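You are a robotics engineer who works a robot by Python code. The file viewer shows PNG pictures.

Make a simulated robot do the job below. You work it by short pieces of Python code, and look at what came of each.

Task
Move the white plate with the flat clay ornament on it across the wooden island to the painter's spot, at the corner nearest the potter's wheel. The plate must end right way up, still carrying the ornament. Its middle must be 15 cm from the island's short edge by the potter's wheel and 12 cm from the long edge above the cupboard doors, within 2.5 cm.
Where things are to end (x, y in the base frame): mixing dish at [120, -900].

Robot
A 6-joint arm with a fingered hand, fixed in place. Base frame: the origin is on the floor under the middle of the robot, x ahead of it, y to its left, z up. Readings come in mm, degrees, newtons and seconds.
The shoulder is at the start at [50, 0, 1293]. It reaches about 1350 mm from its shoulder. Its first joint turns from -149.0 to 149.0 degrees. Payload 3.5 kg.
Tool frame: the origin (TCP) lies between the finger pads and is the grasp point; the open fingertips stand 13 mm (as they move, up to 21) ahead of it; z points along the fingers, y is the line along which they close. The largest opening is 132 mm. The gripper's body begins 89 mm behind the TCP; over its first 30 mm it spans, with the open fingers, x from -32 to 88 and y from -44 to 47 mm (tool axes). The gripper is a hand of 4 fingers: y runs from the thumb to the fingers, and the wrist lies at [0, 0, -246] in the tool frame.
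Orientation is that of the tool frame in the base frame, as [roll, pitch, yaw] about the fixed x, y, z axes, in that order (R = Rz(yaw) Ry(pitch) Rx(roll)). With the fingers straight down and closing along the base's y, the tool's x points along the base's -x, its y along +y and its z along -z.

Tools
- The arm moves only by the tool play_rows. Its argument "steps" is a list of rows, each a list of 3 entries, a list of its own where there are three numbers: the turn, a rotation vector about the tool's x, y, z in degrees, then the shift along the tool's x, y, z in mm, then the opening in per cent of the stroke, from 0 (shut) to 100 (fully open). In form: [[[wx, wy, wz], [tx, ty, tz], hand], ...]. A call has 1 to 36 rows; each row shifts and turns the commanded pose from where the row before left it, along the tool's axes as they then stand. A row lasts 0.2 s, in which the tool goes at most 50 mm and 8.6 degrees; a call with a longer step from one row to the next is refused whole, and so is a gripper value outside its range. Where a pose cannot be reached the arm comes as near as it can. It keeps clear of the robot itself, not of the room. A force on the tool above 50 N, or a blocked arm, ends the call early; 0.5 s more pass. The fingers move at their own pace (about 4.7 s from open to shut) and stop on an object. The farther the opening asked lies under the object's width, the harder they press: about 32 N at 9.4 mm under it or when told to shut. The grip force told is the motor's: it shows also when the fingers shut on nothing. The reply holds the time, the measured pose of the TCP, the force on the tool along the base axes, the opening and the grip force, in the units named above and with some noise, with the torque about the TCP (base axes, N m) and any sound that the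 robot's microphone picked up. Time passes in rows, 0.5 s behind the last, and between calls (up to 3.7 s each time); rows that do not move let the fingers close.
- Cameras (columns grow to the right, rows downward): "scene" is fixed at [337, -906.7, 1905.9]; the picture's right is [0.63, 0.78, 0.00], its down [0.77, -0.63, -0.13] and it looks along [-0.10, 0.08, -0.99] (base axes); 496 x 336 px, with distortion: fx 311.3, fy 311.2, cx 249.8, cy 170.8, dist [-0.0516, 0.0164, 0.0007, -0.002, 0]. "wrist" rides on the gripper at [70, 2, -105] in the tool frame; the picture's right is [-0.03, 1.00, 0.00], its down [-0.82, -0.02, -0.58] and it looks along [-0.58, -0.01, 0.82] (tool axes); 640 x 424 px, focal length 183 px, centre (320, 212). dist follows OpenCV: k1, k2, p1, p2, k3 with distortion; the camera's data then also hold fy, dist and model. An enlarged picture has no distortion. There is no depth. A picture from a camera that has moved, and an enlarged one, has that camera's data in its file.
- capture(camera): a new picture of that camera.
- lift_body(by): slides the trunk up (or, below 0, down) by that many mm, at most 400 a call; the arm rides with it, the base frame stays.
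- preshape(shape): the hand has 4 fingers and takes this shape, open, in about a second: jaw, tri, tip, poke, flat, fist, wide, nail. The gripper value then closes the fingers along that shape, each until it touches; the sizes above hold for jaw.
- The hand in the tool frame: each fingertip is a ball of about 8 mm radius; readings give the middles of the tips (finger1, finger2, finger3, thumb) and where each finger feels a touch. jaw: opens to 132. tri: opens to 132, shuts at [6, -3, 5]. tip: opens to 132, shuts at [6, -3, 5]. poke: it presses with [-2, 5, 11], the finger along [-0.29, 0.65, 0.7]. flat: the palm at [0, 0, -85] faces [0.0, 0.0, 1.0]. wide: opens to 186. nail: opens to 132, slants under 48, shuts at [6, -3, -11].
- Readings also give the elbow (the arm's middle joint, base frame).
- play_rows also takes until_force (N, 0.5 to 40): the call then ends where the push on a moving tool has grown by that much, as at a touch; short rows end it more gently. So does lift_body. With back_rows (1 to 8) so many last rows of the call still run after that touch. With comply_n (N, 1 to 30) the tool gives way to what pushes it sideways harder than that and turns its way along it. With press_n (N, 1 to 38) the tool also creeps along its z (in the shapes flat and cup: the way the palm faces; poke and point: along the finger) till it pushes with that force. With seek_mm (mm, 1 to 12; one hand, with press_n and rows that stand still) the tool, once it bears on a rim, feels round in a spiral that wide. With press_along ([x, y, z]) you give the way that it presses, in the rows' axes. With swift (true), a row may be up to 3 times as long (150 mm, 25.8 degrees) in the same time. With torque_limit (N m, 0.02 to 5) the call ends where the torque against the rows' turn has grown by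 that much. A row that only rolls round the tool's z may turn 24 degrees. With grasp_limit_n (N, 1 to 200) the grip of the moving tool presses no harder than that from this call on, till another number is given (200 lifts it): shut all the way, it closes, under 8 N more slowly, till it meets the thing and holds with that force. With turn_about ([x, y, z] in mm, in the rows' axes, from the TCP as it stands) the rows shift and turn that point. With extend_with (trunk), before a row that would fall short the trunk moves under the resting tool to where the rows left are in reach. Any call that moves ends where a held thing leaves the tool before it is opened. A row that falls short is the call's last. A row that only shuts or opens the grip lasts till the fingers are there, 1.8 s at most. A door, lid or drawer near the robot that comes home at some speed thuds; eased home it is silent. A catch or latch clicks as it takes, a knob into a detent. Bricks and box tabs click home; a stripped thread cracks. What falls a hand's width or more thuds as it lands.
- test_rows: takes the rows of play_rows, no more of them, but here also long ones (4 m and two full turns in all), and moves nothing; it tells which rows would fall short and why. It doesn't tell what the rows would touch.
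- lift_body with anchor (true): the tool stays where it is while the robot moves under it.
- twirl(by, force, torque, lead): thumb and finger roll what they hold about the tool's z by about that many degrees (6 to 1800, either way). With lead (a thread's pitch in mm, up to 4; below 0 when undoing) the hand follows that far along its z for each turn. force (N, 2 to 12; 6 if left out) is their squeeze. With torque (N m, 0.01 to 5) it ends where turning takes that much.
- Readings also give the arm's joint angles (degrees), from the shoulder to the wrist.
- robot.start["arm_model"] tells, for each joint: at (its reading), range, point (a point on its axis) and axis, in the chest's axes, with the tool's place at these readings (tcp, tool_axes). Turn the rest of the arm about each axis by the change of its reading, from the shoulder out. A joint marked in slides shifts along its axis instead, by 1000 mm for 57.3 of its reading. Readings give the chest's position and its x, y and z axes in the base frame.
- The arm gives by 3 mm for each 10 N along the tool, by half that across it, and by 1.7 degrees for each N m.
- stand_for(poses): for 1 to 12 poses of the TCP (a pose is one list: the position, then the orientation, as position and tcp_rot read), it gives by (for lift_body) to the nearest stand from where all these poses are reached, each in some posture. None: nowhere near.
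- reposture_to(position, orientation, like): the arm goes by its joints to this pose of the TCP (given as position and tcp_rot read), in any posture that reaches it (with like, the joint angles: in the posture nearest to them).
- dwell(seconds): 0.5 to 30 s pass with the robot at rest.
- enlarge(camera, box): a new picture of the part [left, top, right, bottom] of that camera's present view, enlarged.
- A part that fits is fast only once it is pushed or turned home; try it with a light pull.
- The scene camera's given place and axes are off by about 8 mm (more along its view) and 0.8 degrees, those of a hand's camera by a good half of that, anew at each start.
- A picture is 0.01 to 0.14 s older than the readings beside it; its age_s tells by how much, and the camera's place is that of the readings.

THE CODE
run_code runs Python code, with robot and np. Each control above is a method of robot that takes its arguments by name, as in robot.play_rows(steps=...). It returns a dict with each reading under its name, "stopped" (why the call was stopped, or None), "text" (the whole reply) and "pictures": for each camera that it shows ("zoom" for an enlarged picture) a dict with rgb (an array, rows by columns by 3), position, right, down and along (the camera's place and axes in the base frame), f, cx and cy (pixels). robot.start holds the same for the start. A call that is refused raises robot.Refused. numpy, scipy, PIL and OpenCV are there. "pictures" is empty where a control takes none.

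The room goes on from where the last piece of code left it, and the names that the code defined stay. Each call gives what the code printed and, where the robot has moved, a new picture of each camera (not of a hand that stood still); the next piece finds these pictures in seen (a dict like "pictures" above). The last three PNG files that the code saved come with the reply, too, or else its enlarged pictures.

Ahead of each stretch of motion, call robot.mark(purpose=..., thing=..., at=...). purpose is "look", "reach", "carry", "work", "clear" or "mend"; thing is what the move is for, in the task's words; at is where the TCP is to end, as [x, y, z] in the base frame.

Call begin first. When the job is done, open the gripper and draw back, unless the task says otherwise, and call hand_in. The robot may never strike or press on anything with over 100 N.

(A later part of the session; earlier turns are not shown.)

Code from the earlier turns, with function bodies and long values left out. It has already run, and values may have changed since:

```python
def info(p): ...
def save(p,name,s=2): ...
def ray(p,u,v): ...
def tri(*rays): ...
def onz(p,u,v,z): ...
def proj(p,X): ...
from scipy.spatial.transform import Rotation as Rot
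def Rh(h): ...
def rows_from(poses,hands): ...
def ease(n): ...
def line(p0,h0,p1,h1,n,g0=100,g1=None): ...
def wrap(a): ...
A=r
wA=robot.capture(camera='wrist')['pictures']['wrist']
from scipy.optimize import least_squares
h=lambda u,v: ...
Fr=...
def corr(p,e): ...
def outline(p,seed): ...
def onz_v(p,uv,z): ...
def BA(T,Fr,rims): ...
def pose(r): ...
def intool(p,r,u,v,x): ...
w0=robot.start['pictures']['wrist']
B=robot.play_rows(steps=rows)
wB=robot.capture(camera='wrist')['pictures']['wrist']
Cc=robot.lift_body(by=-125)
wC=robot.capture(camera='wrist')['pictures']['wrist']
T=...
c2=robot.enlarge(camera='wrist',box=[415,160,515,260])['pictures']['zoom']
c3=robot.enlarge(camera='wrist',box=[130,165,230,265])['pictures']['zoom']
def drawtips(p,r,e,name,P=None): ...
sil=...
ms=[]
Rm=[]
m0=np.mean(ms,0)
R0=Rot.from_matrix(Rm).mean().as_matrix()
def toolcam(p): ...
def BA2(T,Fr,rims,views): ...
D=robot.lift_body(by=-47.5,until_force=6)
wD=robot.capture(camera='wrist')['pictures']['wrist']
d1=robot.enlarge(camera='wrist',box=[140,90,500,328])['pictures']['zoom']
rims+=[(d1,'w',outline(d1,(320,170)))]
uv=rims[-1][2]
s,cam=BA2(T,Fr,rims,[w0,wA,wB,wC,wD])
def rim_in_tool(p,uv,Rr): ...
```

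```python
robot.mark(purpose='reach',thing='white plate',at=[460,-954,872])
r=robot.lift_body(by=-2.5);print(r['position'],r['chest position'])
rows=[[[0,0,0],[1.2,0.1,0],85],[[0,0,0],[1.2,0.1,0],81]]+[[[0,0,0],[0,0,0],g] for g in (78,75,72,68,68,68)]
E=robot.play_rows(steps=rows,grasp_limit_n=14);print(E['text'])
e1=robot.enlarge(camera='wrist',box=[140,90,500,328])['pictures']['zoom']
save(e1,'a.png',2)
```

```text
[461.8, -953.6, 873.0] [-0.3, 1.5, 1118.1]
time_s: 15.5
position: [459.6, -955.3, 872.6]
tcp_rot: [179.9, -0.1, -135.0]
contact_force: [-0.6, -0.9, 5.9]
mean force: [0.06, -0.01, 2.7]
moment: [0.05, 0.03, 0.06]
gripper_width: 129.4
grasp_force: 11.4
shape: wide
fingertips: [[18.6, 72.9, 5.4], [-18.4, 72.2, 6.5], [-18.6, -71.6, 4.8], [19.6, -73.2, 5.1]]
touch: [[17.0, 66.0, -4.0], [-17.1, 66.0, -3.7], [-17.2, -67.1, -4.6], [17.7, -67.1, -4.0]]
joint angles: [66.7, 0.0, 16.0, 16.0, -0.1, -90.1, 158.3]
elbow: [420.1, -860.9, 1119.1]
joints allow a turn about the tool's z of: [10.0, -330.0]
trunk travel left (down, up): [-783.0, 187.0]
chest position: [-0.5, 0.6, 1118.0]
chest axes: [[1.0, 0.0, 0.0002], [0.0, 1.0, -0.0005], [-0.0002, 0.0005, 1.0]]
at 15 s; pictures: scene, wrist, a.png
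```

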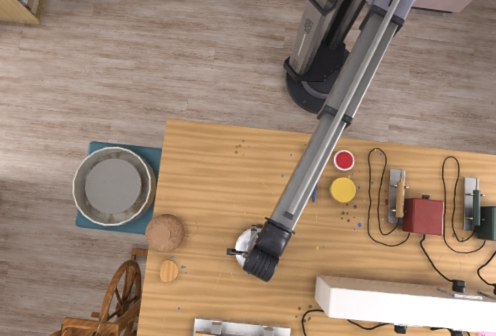

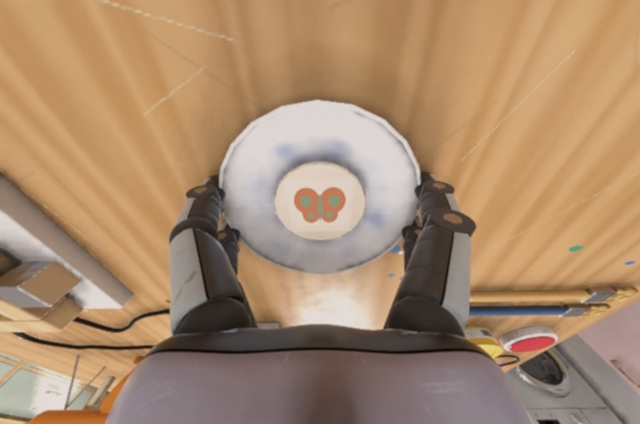

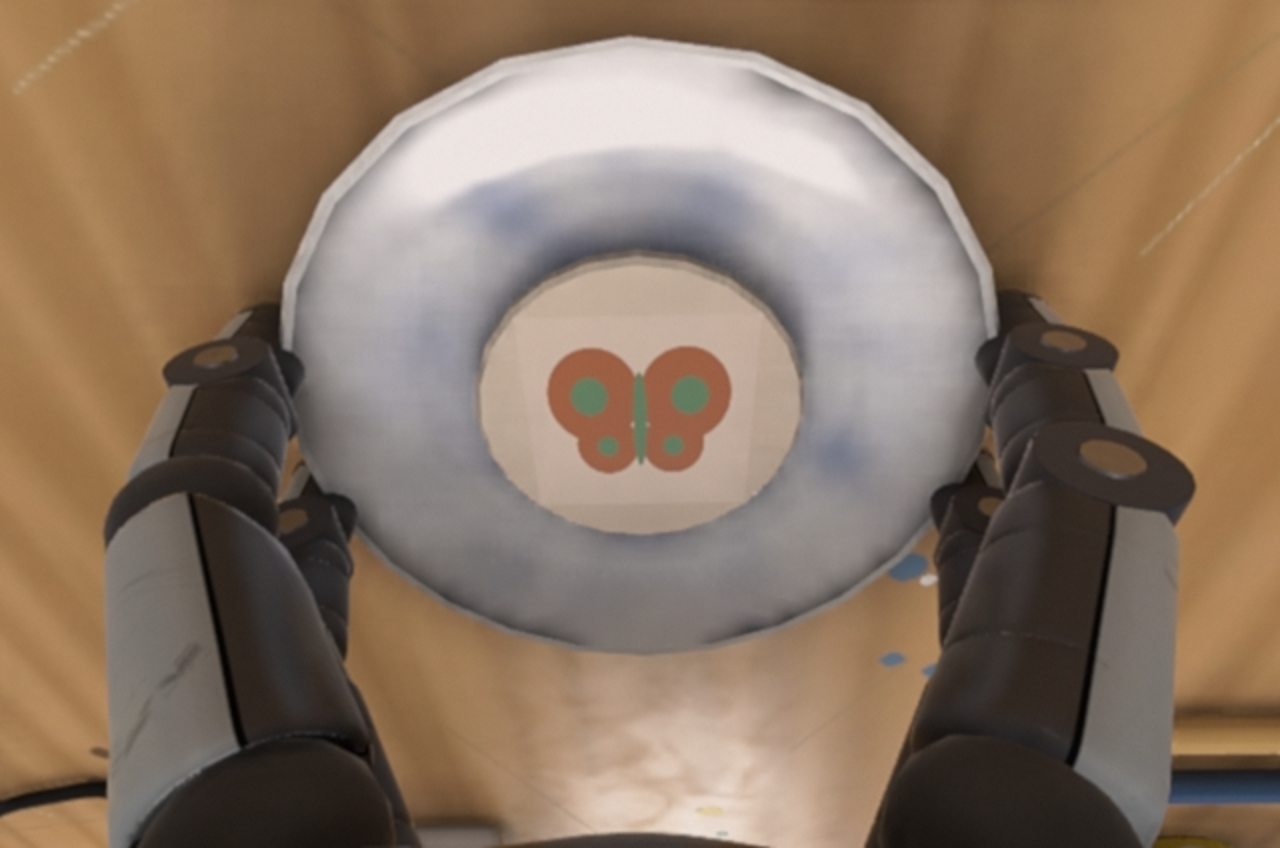

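```python
robot.mark(purpose='carry',thing='white plate',at=[120,-900,873])
F=robot.lift_body(by=35);print(F['text'])
g1=robot.enlarge(camera='wrist',box=[140,90,500,328])['pictures']['zoom']
save(g1,'a.png',2)
p3=np.array([460.2,-954.8,907]);p4=np.array([120.3,-899.5,907])
rows=line(p3,45,p4,45,18,68)
print(robot.test_rows(steps=rows)['text'])
```

```text
time_s: 16.6
position: [461.6, -955.1, 906.1]
tcp_rot: [179.9, 0.0, -135.0]
contact_force: [0.4, 0.0, -1.7]
moment: [0.02, 0.0, 0.0]
gripper_width: 129.4
grasp_force: 11.2
shape: wide
fingertips: [[18.6, 72.9, 5.4], [-18.4, 72.2, 6.5], [-18.0, -73.1, 5.7], [18.3, -73.6, 5.0]]
touch: [[17.5, 65.7, -5.1], [-17.2, 66.2, -4.4], [-17.3, -65.9, -5.2], [16.4, -66.1, -5.0]]
joint angles: [66.7, 0.0, 16.0, 16.0, -0.1, -90.0, 158.3]
elbow: [420.1, -864.0, 1153.3]
trunk travel left (down, up): [-818.0, 152.0]
chest position: [0.0, 0.0, 1153.4]
chest axes: [[1.0, 0.0, -0.0001], [0.0, 1.0, 0.0002], [0.0001, -0.0002, 1.0]]
every row is in reach
fingertips at the last pose, as now bent (base frame): [[56.0, -861.0, 901.0], [82.0, -836.0, 901.0], [184.0, -938.0, 901.0], [159.0, -964.0, 902.0]]
at 17 s; pictures: scene, wrist, a.png
```

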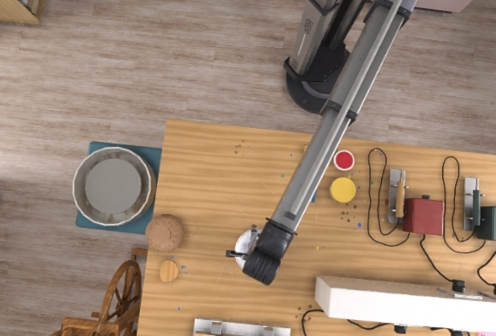

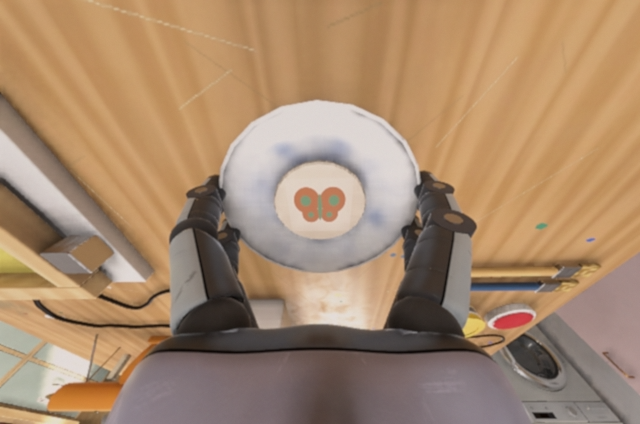

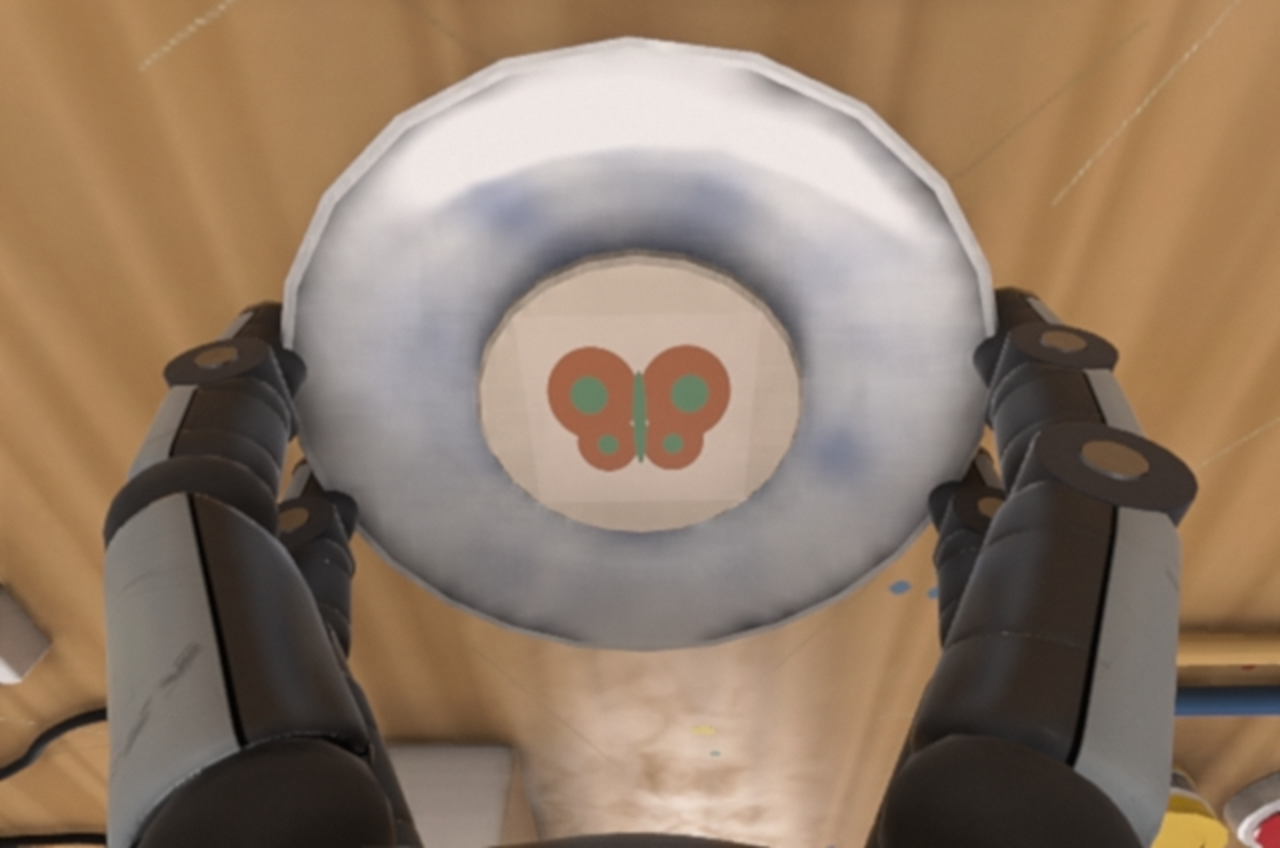

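```python
robot.mark(purpose='carry',thing='white plate',at=[120,-900,873])
G=robot.play_rows(steps=rows);print(G['text'])
wG=robot.capture(camera='wrist')['pictures']['wrist']
save(wG,'a.png',2)
```

```text
time_s: 20.6
position: [119.7, -898.7, 907.8]
tcp_rot: [179.9, 0.0, -135.0]
contact_force: [-0.4, 0.0, -2.1]
moment: [-0.01, -0.01, -0.03]
gripper_width: 129.7
grasp_force: 10.8
shape: wide
fingertips: [[18.6, 72.9, 5.4], [-18.4, 72.2, 6.5], [-18.6, -71.5, 4.9], [19.4, -73.6, 5.6]]
touch: [[17.0, 66.0, -5.4], [-17.0, 66.0, -4.9], [-17.8, -66.2, -5.2], [17.4, -65.6, -4.6]]
joint angles: [85.5, 0.0, 12.1, 12.1, -0.1, -90.0, 139.5]
elbow: [114.4, -797.2, 1152.9]
joints allow a turn about the tool's z of: [30.0, -310.0]
trunk travel left (down, up): [-818.0, 152.0]
chest position: [1.2, -1.1, 1155.1]
chest axes: [[1.0, 0.0, 0.0], [0.0, 1.0, 0.0001], [0.0, -0.0001, 1.0]]
at 21 s; pictures: scene, wrist, a.png
```

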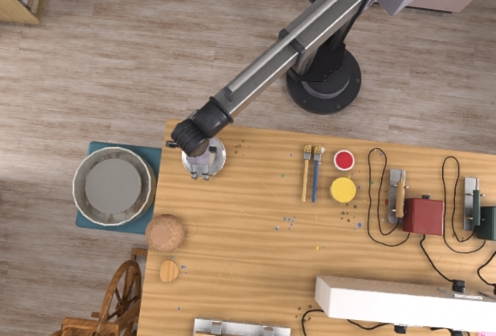

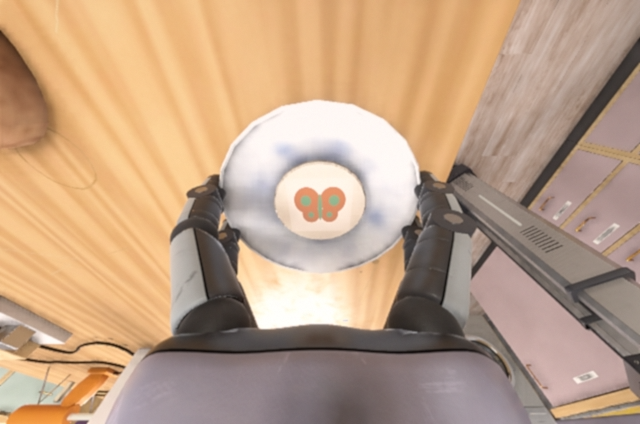

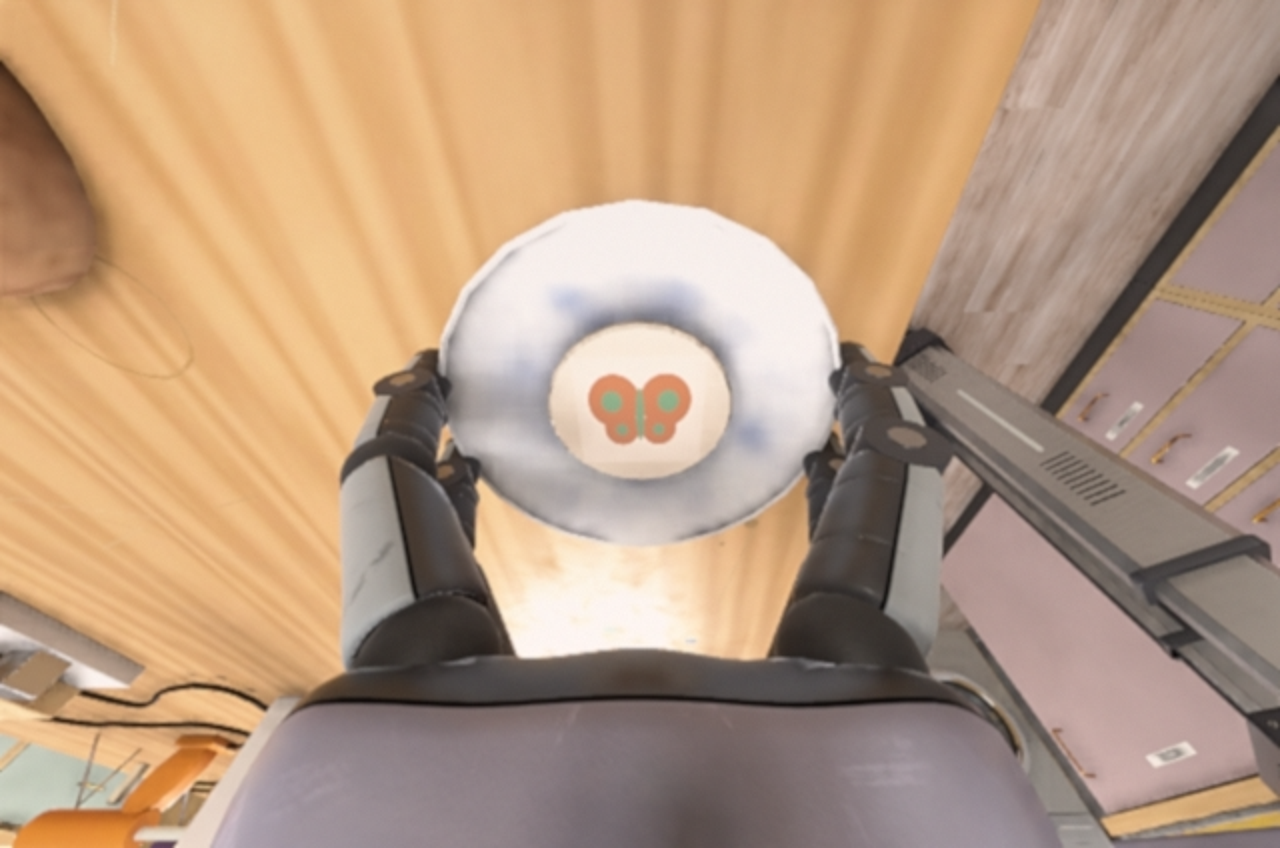

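```python
q=corr(wG,s.x[6:12]);a=onz(q,*h(1040,0),860);b=onz(q,*h(908,325),860);d=(b-a)/np.linalg.norm(b-a)
print('to long edge',np.cross(d,np.array(G['position'])-a)[2])
robot.mark(purpose='carry',thing='white plate',at=[120,-899,873])
H=robot.lift_body(by=-36,until_force=3);print(H['text'])
```

```text
to long edge -120.93335087229883
time_s: 23.6
position: [121.1, -898.7, 873.5]
tcp_rot: [180.0, 0.0, -135.0]
contact_force: [0.0, 0.7, -1.3]
moment: [-0.01, 0.0, -0.02]
gripper_width: 129.7
grasp_force: 10.6
shape: wide
fingertips: [[17.8, 72.8, 4.6], [-18.0, 72.5, 5.0], [-17.6, -72.4, 5.5], [19.0, -72.3, 5.7]]
touch: [[17.4, 66.5, -5.3], [-16.9, 66.1, -4.8], [-16.8, -65.5, -4.7], [17.0, -65.4, -4.5]]
joint angles: [85.5, 0.0, 12.1, 12.1, -0.1, -90.0, 139.5]
elbow: [111.5, -797.2, 1117.8]
trunk travel left (down, up): [-784.0, 186.0]
chest position: [-0.2, -1.4, 1120.0]
chest axes: [[1.0, 0.0, 0.0], [0.0, 1.0, -0.0001], [0.0, 0.0001, 1.0]]
stopped: the force on the tool changed by as much as was asked; the commanded pose is now the measured one
at 24 s; pictures: scene, wrist
```

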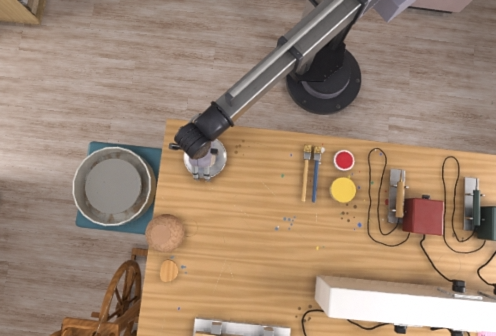

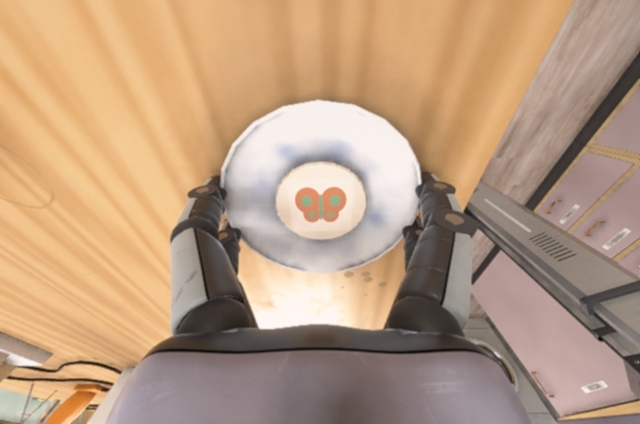

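```python
robot.mark(purpose='clear',thing='white plate',at=[120,-899,1043])
I=robot.play_rows(steps=[[[0,0,0],[0,0,0],g] for g in (72,76,81,86,90,90)]);print(I['text'])
if I['gripper_width']>155 and not I.get('touch'):
    J=robot.lift_body(by=170);print(J['text'])
    wJ=robot.capture(camera='wrist')['pictures']['wrist']
    j1=robot.enlarge(camera='scene',box=[140,105,260,195])['pictures']['zoom']
    j2=robot.enlarge(camera='wrist',box=[200,0,500,200])['pictures']['zoom']
    save(j1,'a.png',2);save(j2,'b.png',2)
```

```text
time_s: 26.8
position: [118.7, -898.4, 872.3]
tcp_rot: [179.9, 0.0, -135.0]
contact_force: [-0.3, 0.0, 0.2]
mean force: [-0.06, -0.06, 0.17]
moment: [0.01, 0.0, -0.01]
gripper_width: 166.3
grasp_force: 0.1
shape: wide
fingertips: [[18.1, 91.3, -5.7], [-17.8, 91.9, -6.2], [-17.7, -91.3, -5.5], [17.5, -92.8, -5.4]]
joint angles: [85.5, 0.0, 12.1, 12.1, -0.1, -90.0, 139.5]
elbow: [111.9, -800.4, 1120.7]
joints allow a turn about the tool's z of: [30.0, -310.0]
trunk travel left (down, up): [-784.0, 186.0]
chest position: [-0.3, 0.6, 1118.7]
chest axes: [[1.0, 0.0, 0.0], [0.0, 1.0, 0.0], [0.0, 0.0, 1.0]]
time_s: 29.2
position: [119.5, -897.7, 1041.8]
tcp_rot: [179.9, 0.0, -135.0]
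contact_force: [-0.2, -0.2, -0.2]
moment: [0.02, -0.01, -0.03]
gripper_width: 166.9
grasp_force: 0.1
shape: wide
fingertips: [[17.8, 91.2, -7.7], [-17.8, 91.9, -6.2], [-18.6, -92.1, -5.9], [17.4, -91.6, -6.8]]
joint angles: [85.5, 0.0, 12.1, 12.1, -0.1, -90.0, 139.5]
elbow: [113.0, -798.3, 1290.1]
trunk travel left (down, up): [-954.0, 16.0]
chest position: [0.4, -0.4, 1289.2]
chest axes: [[1.0, 0.0, 0.0], [0.0, 1.0, 0.0001], [0.0, -0.0001, 1.0]]
at 29 s; pictures: scene, wrist, a.png, b.png
```

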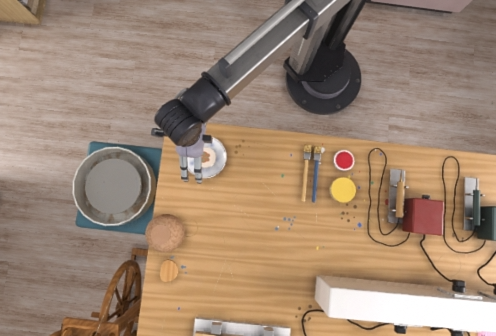

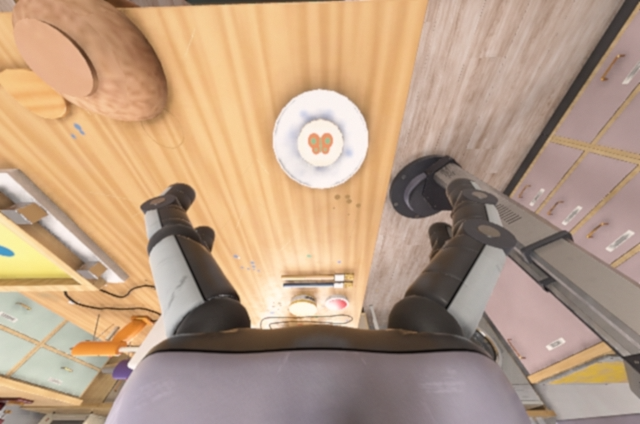

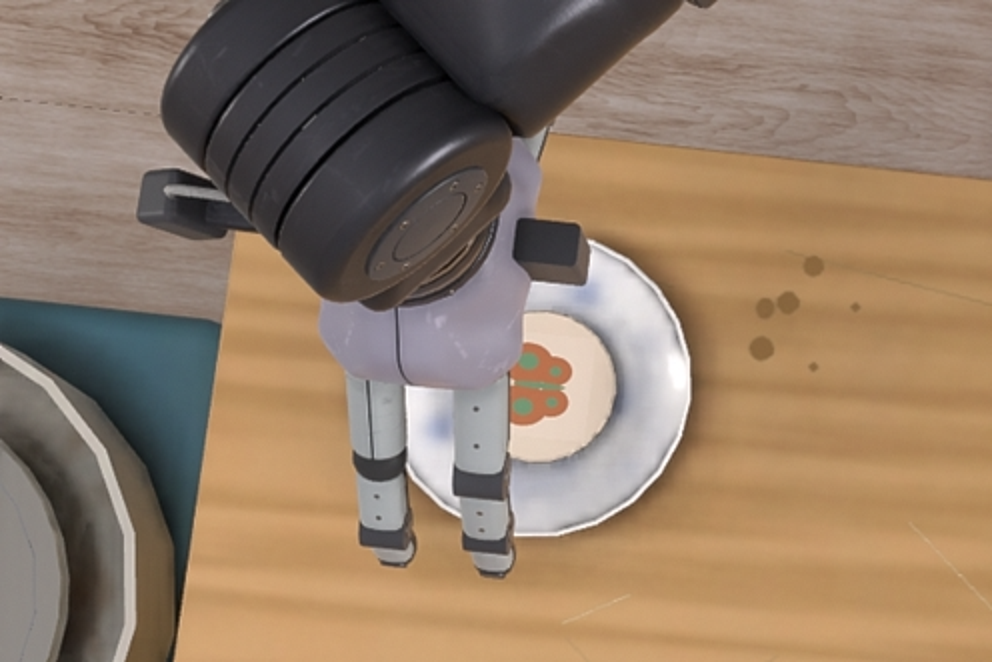

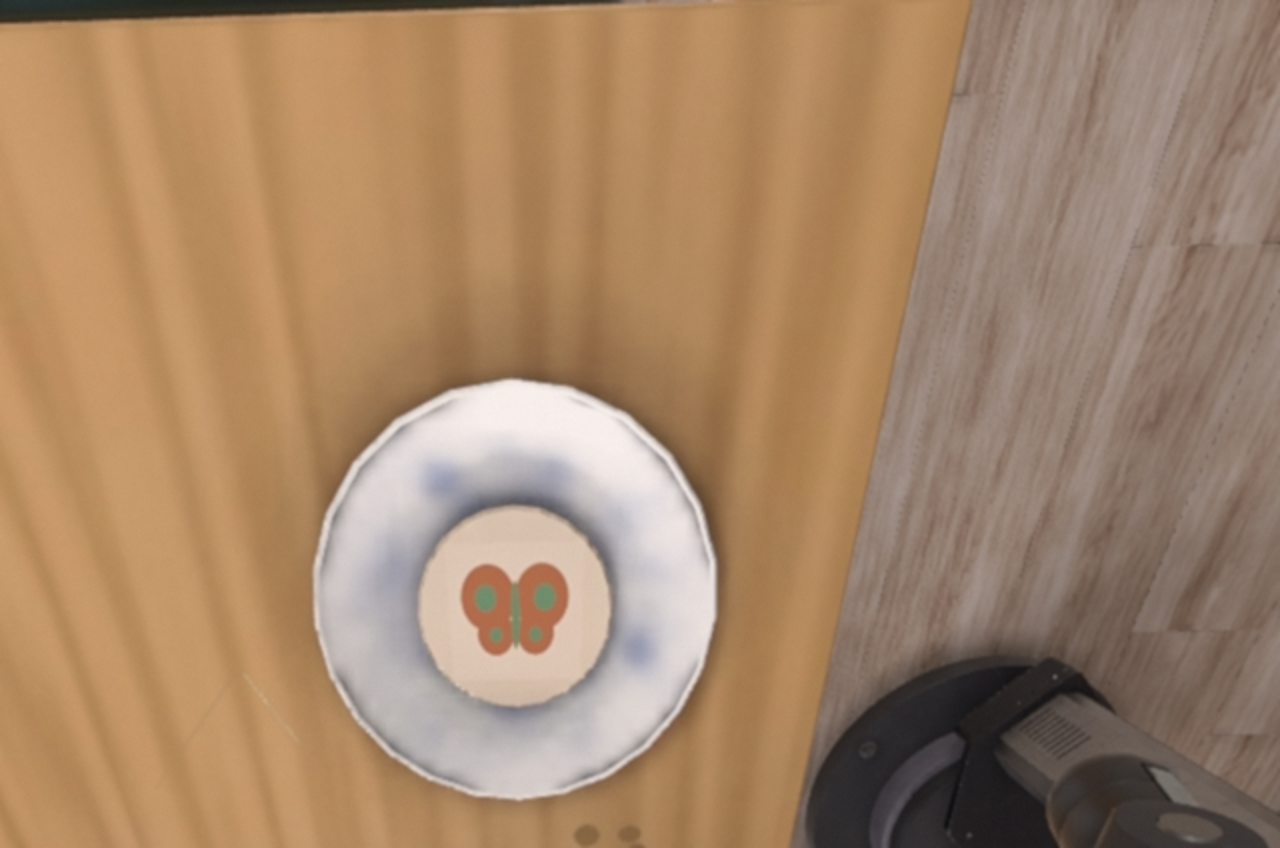

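```python
q=corr(j2,s.x[6:12]);X=onz_v(q,outline(j2,(257,295)),878)[:,:2]
z=least_squares(lambda x:np.linalg.norm(X-x[:2],axis=1)-x[2],[120,-900,70]).x;print(z)
for name,u,v in (('short',(0,23),(600,5)),('long',(970,2),(789,847))):
    a=onz(q,*h(*u),860);b=onz(q,*h(*v),860);d=(b-a)/np.linalg.norm(b-a)
    print(name,abs(np.cross(d,np.r_[z[:2],860]-a)[2]))
```

```text
[ 120.227 -899.015   69.742]
short 148.14084856573697
long 119.32513895338462
at 29 s; pictures: none, as the robot has not moved
```

Request:
hand_in()

```text
Handed in.
```

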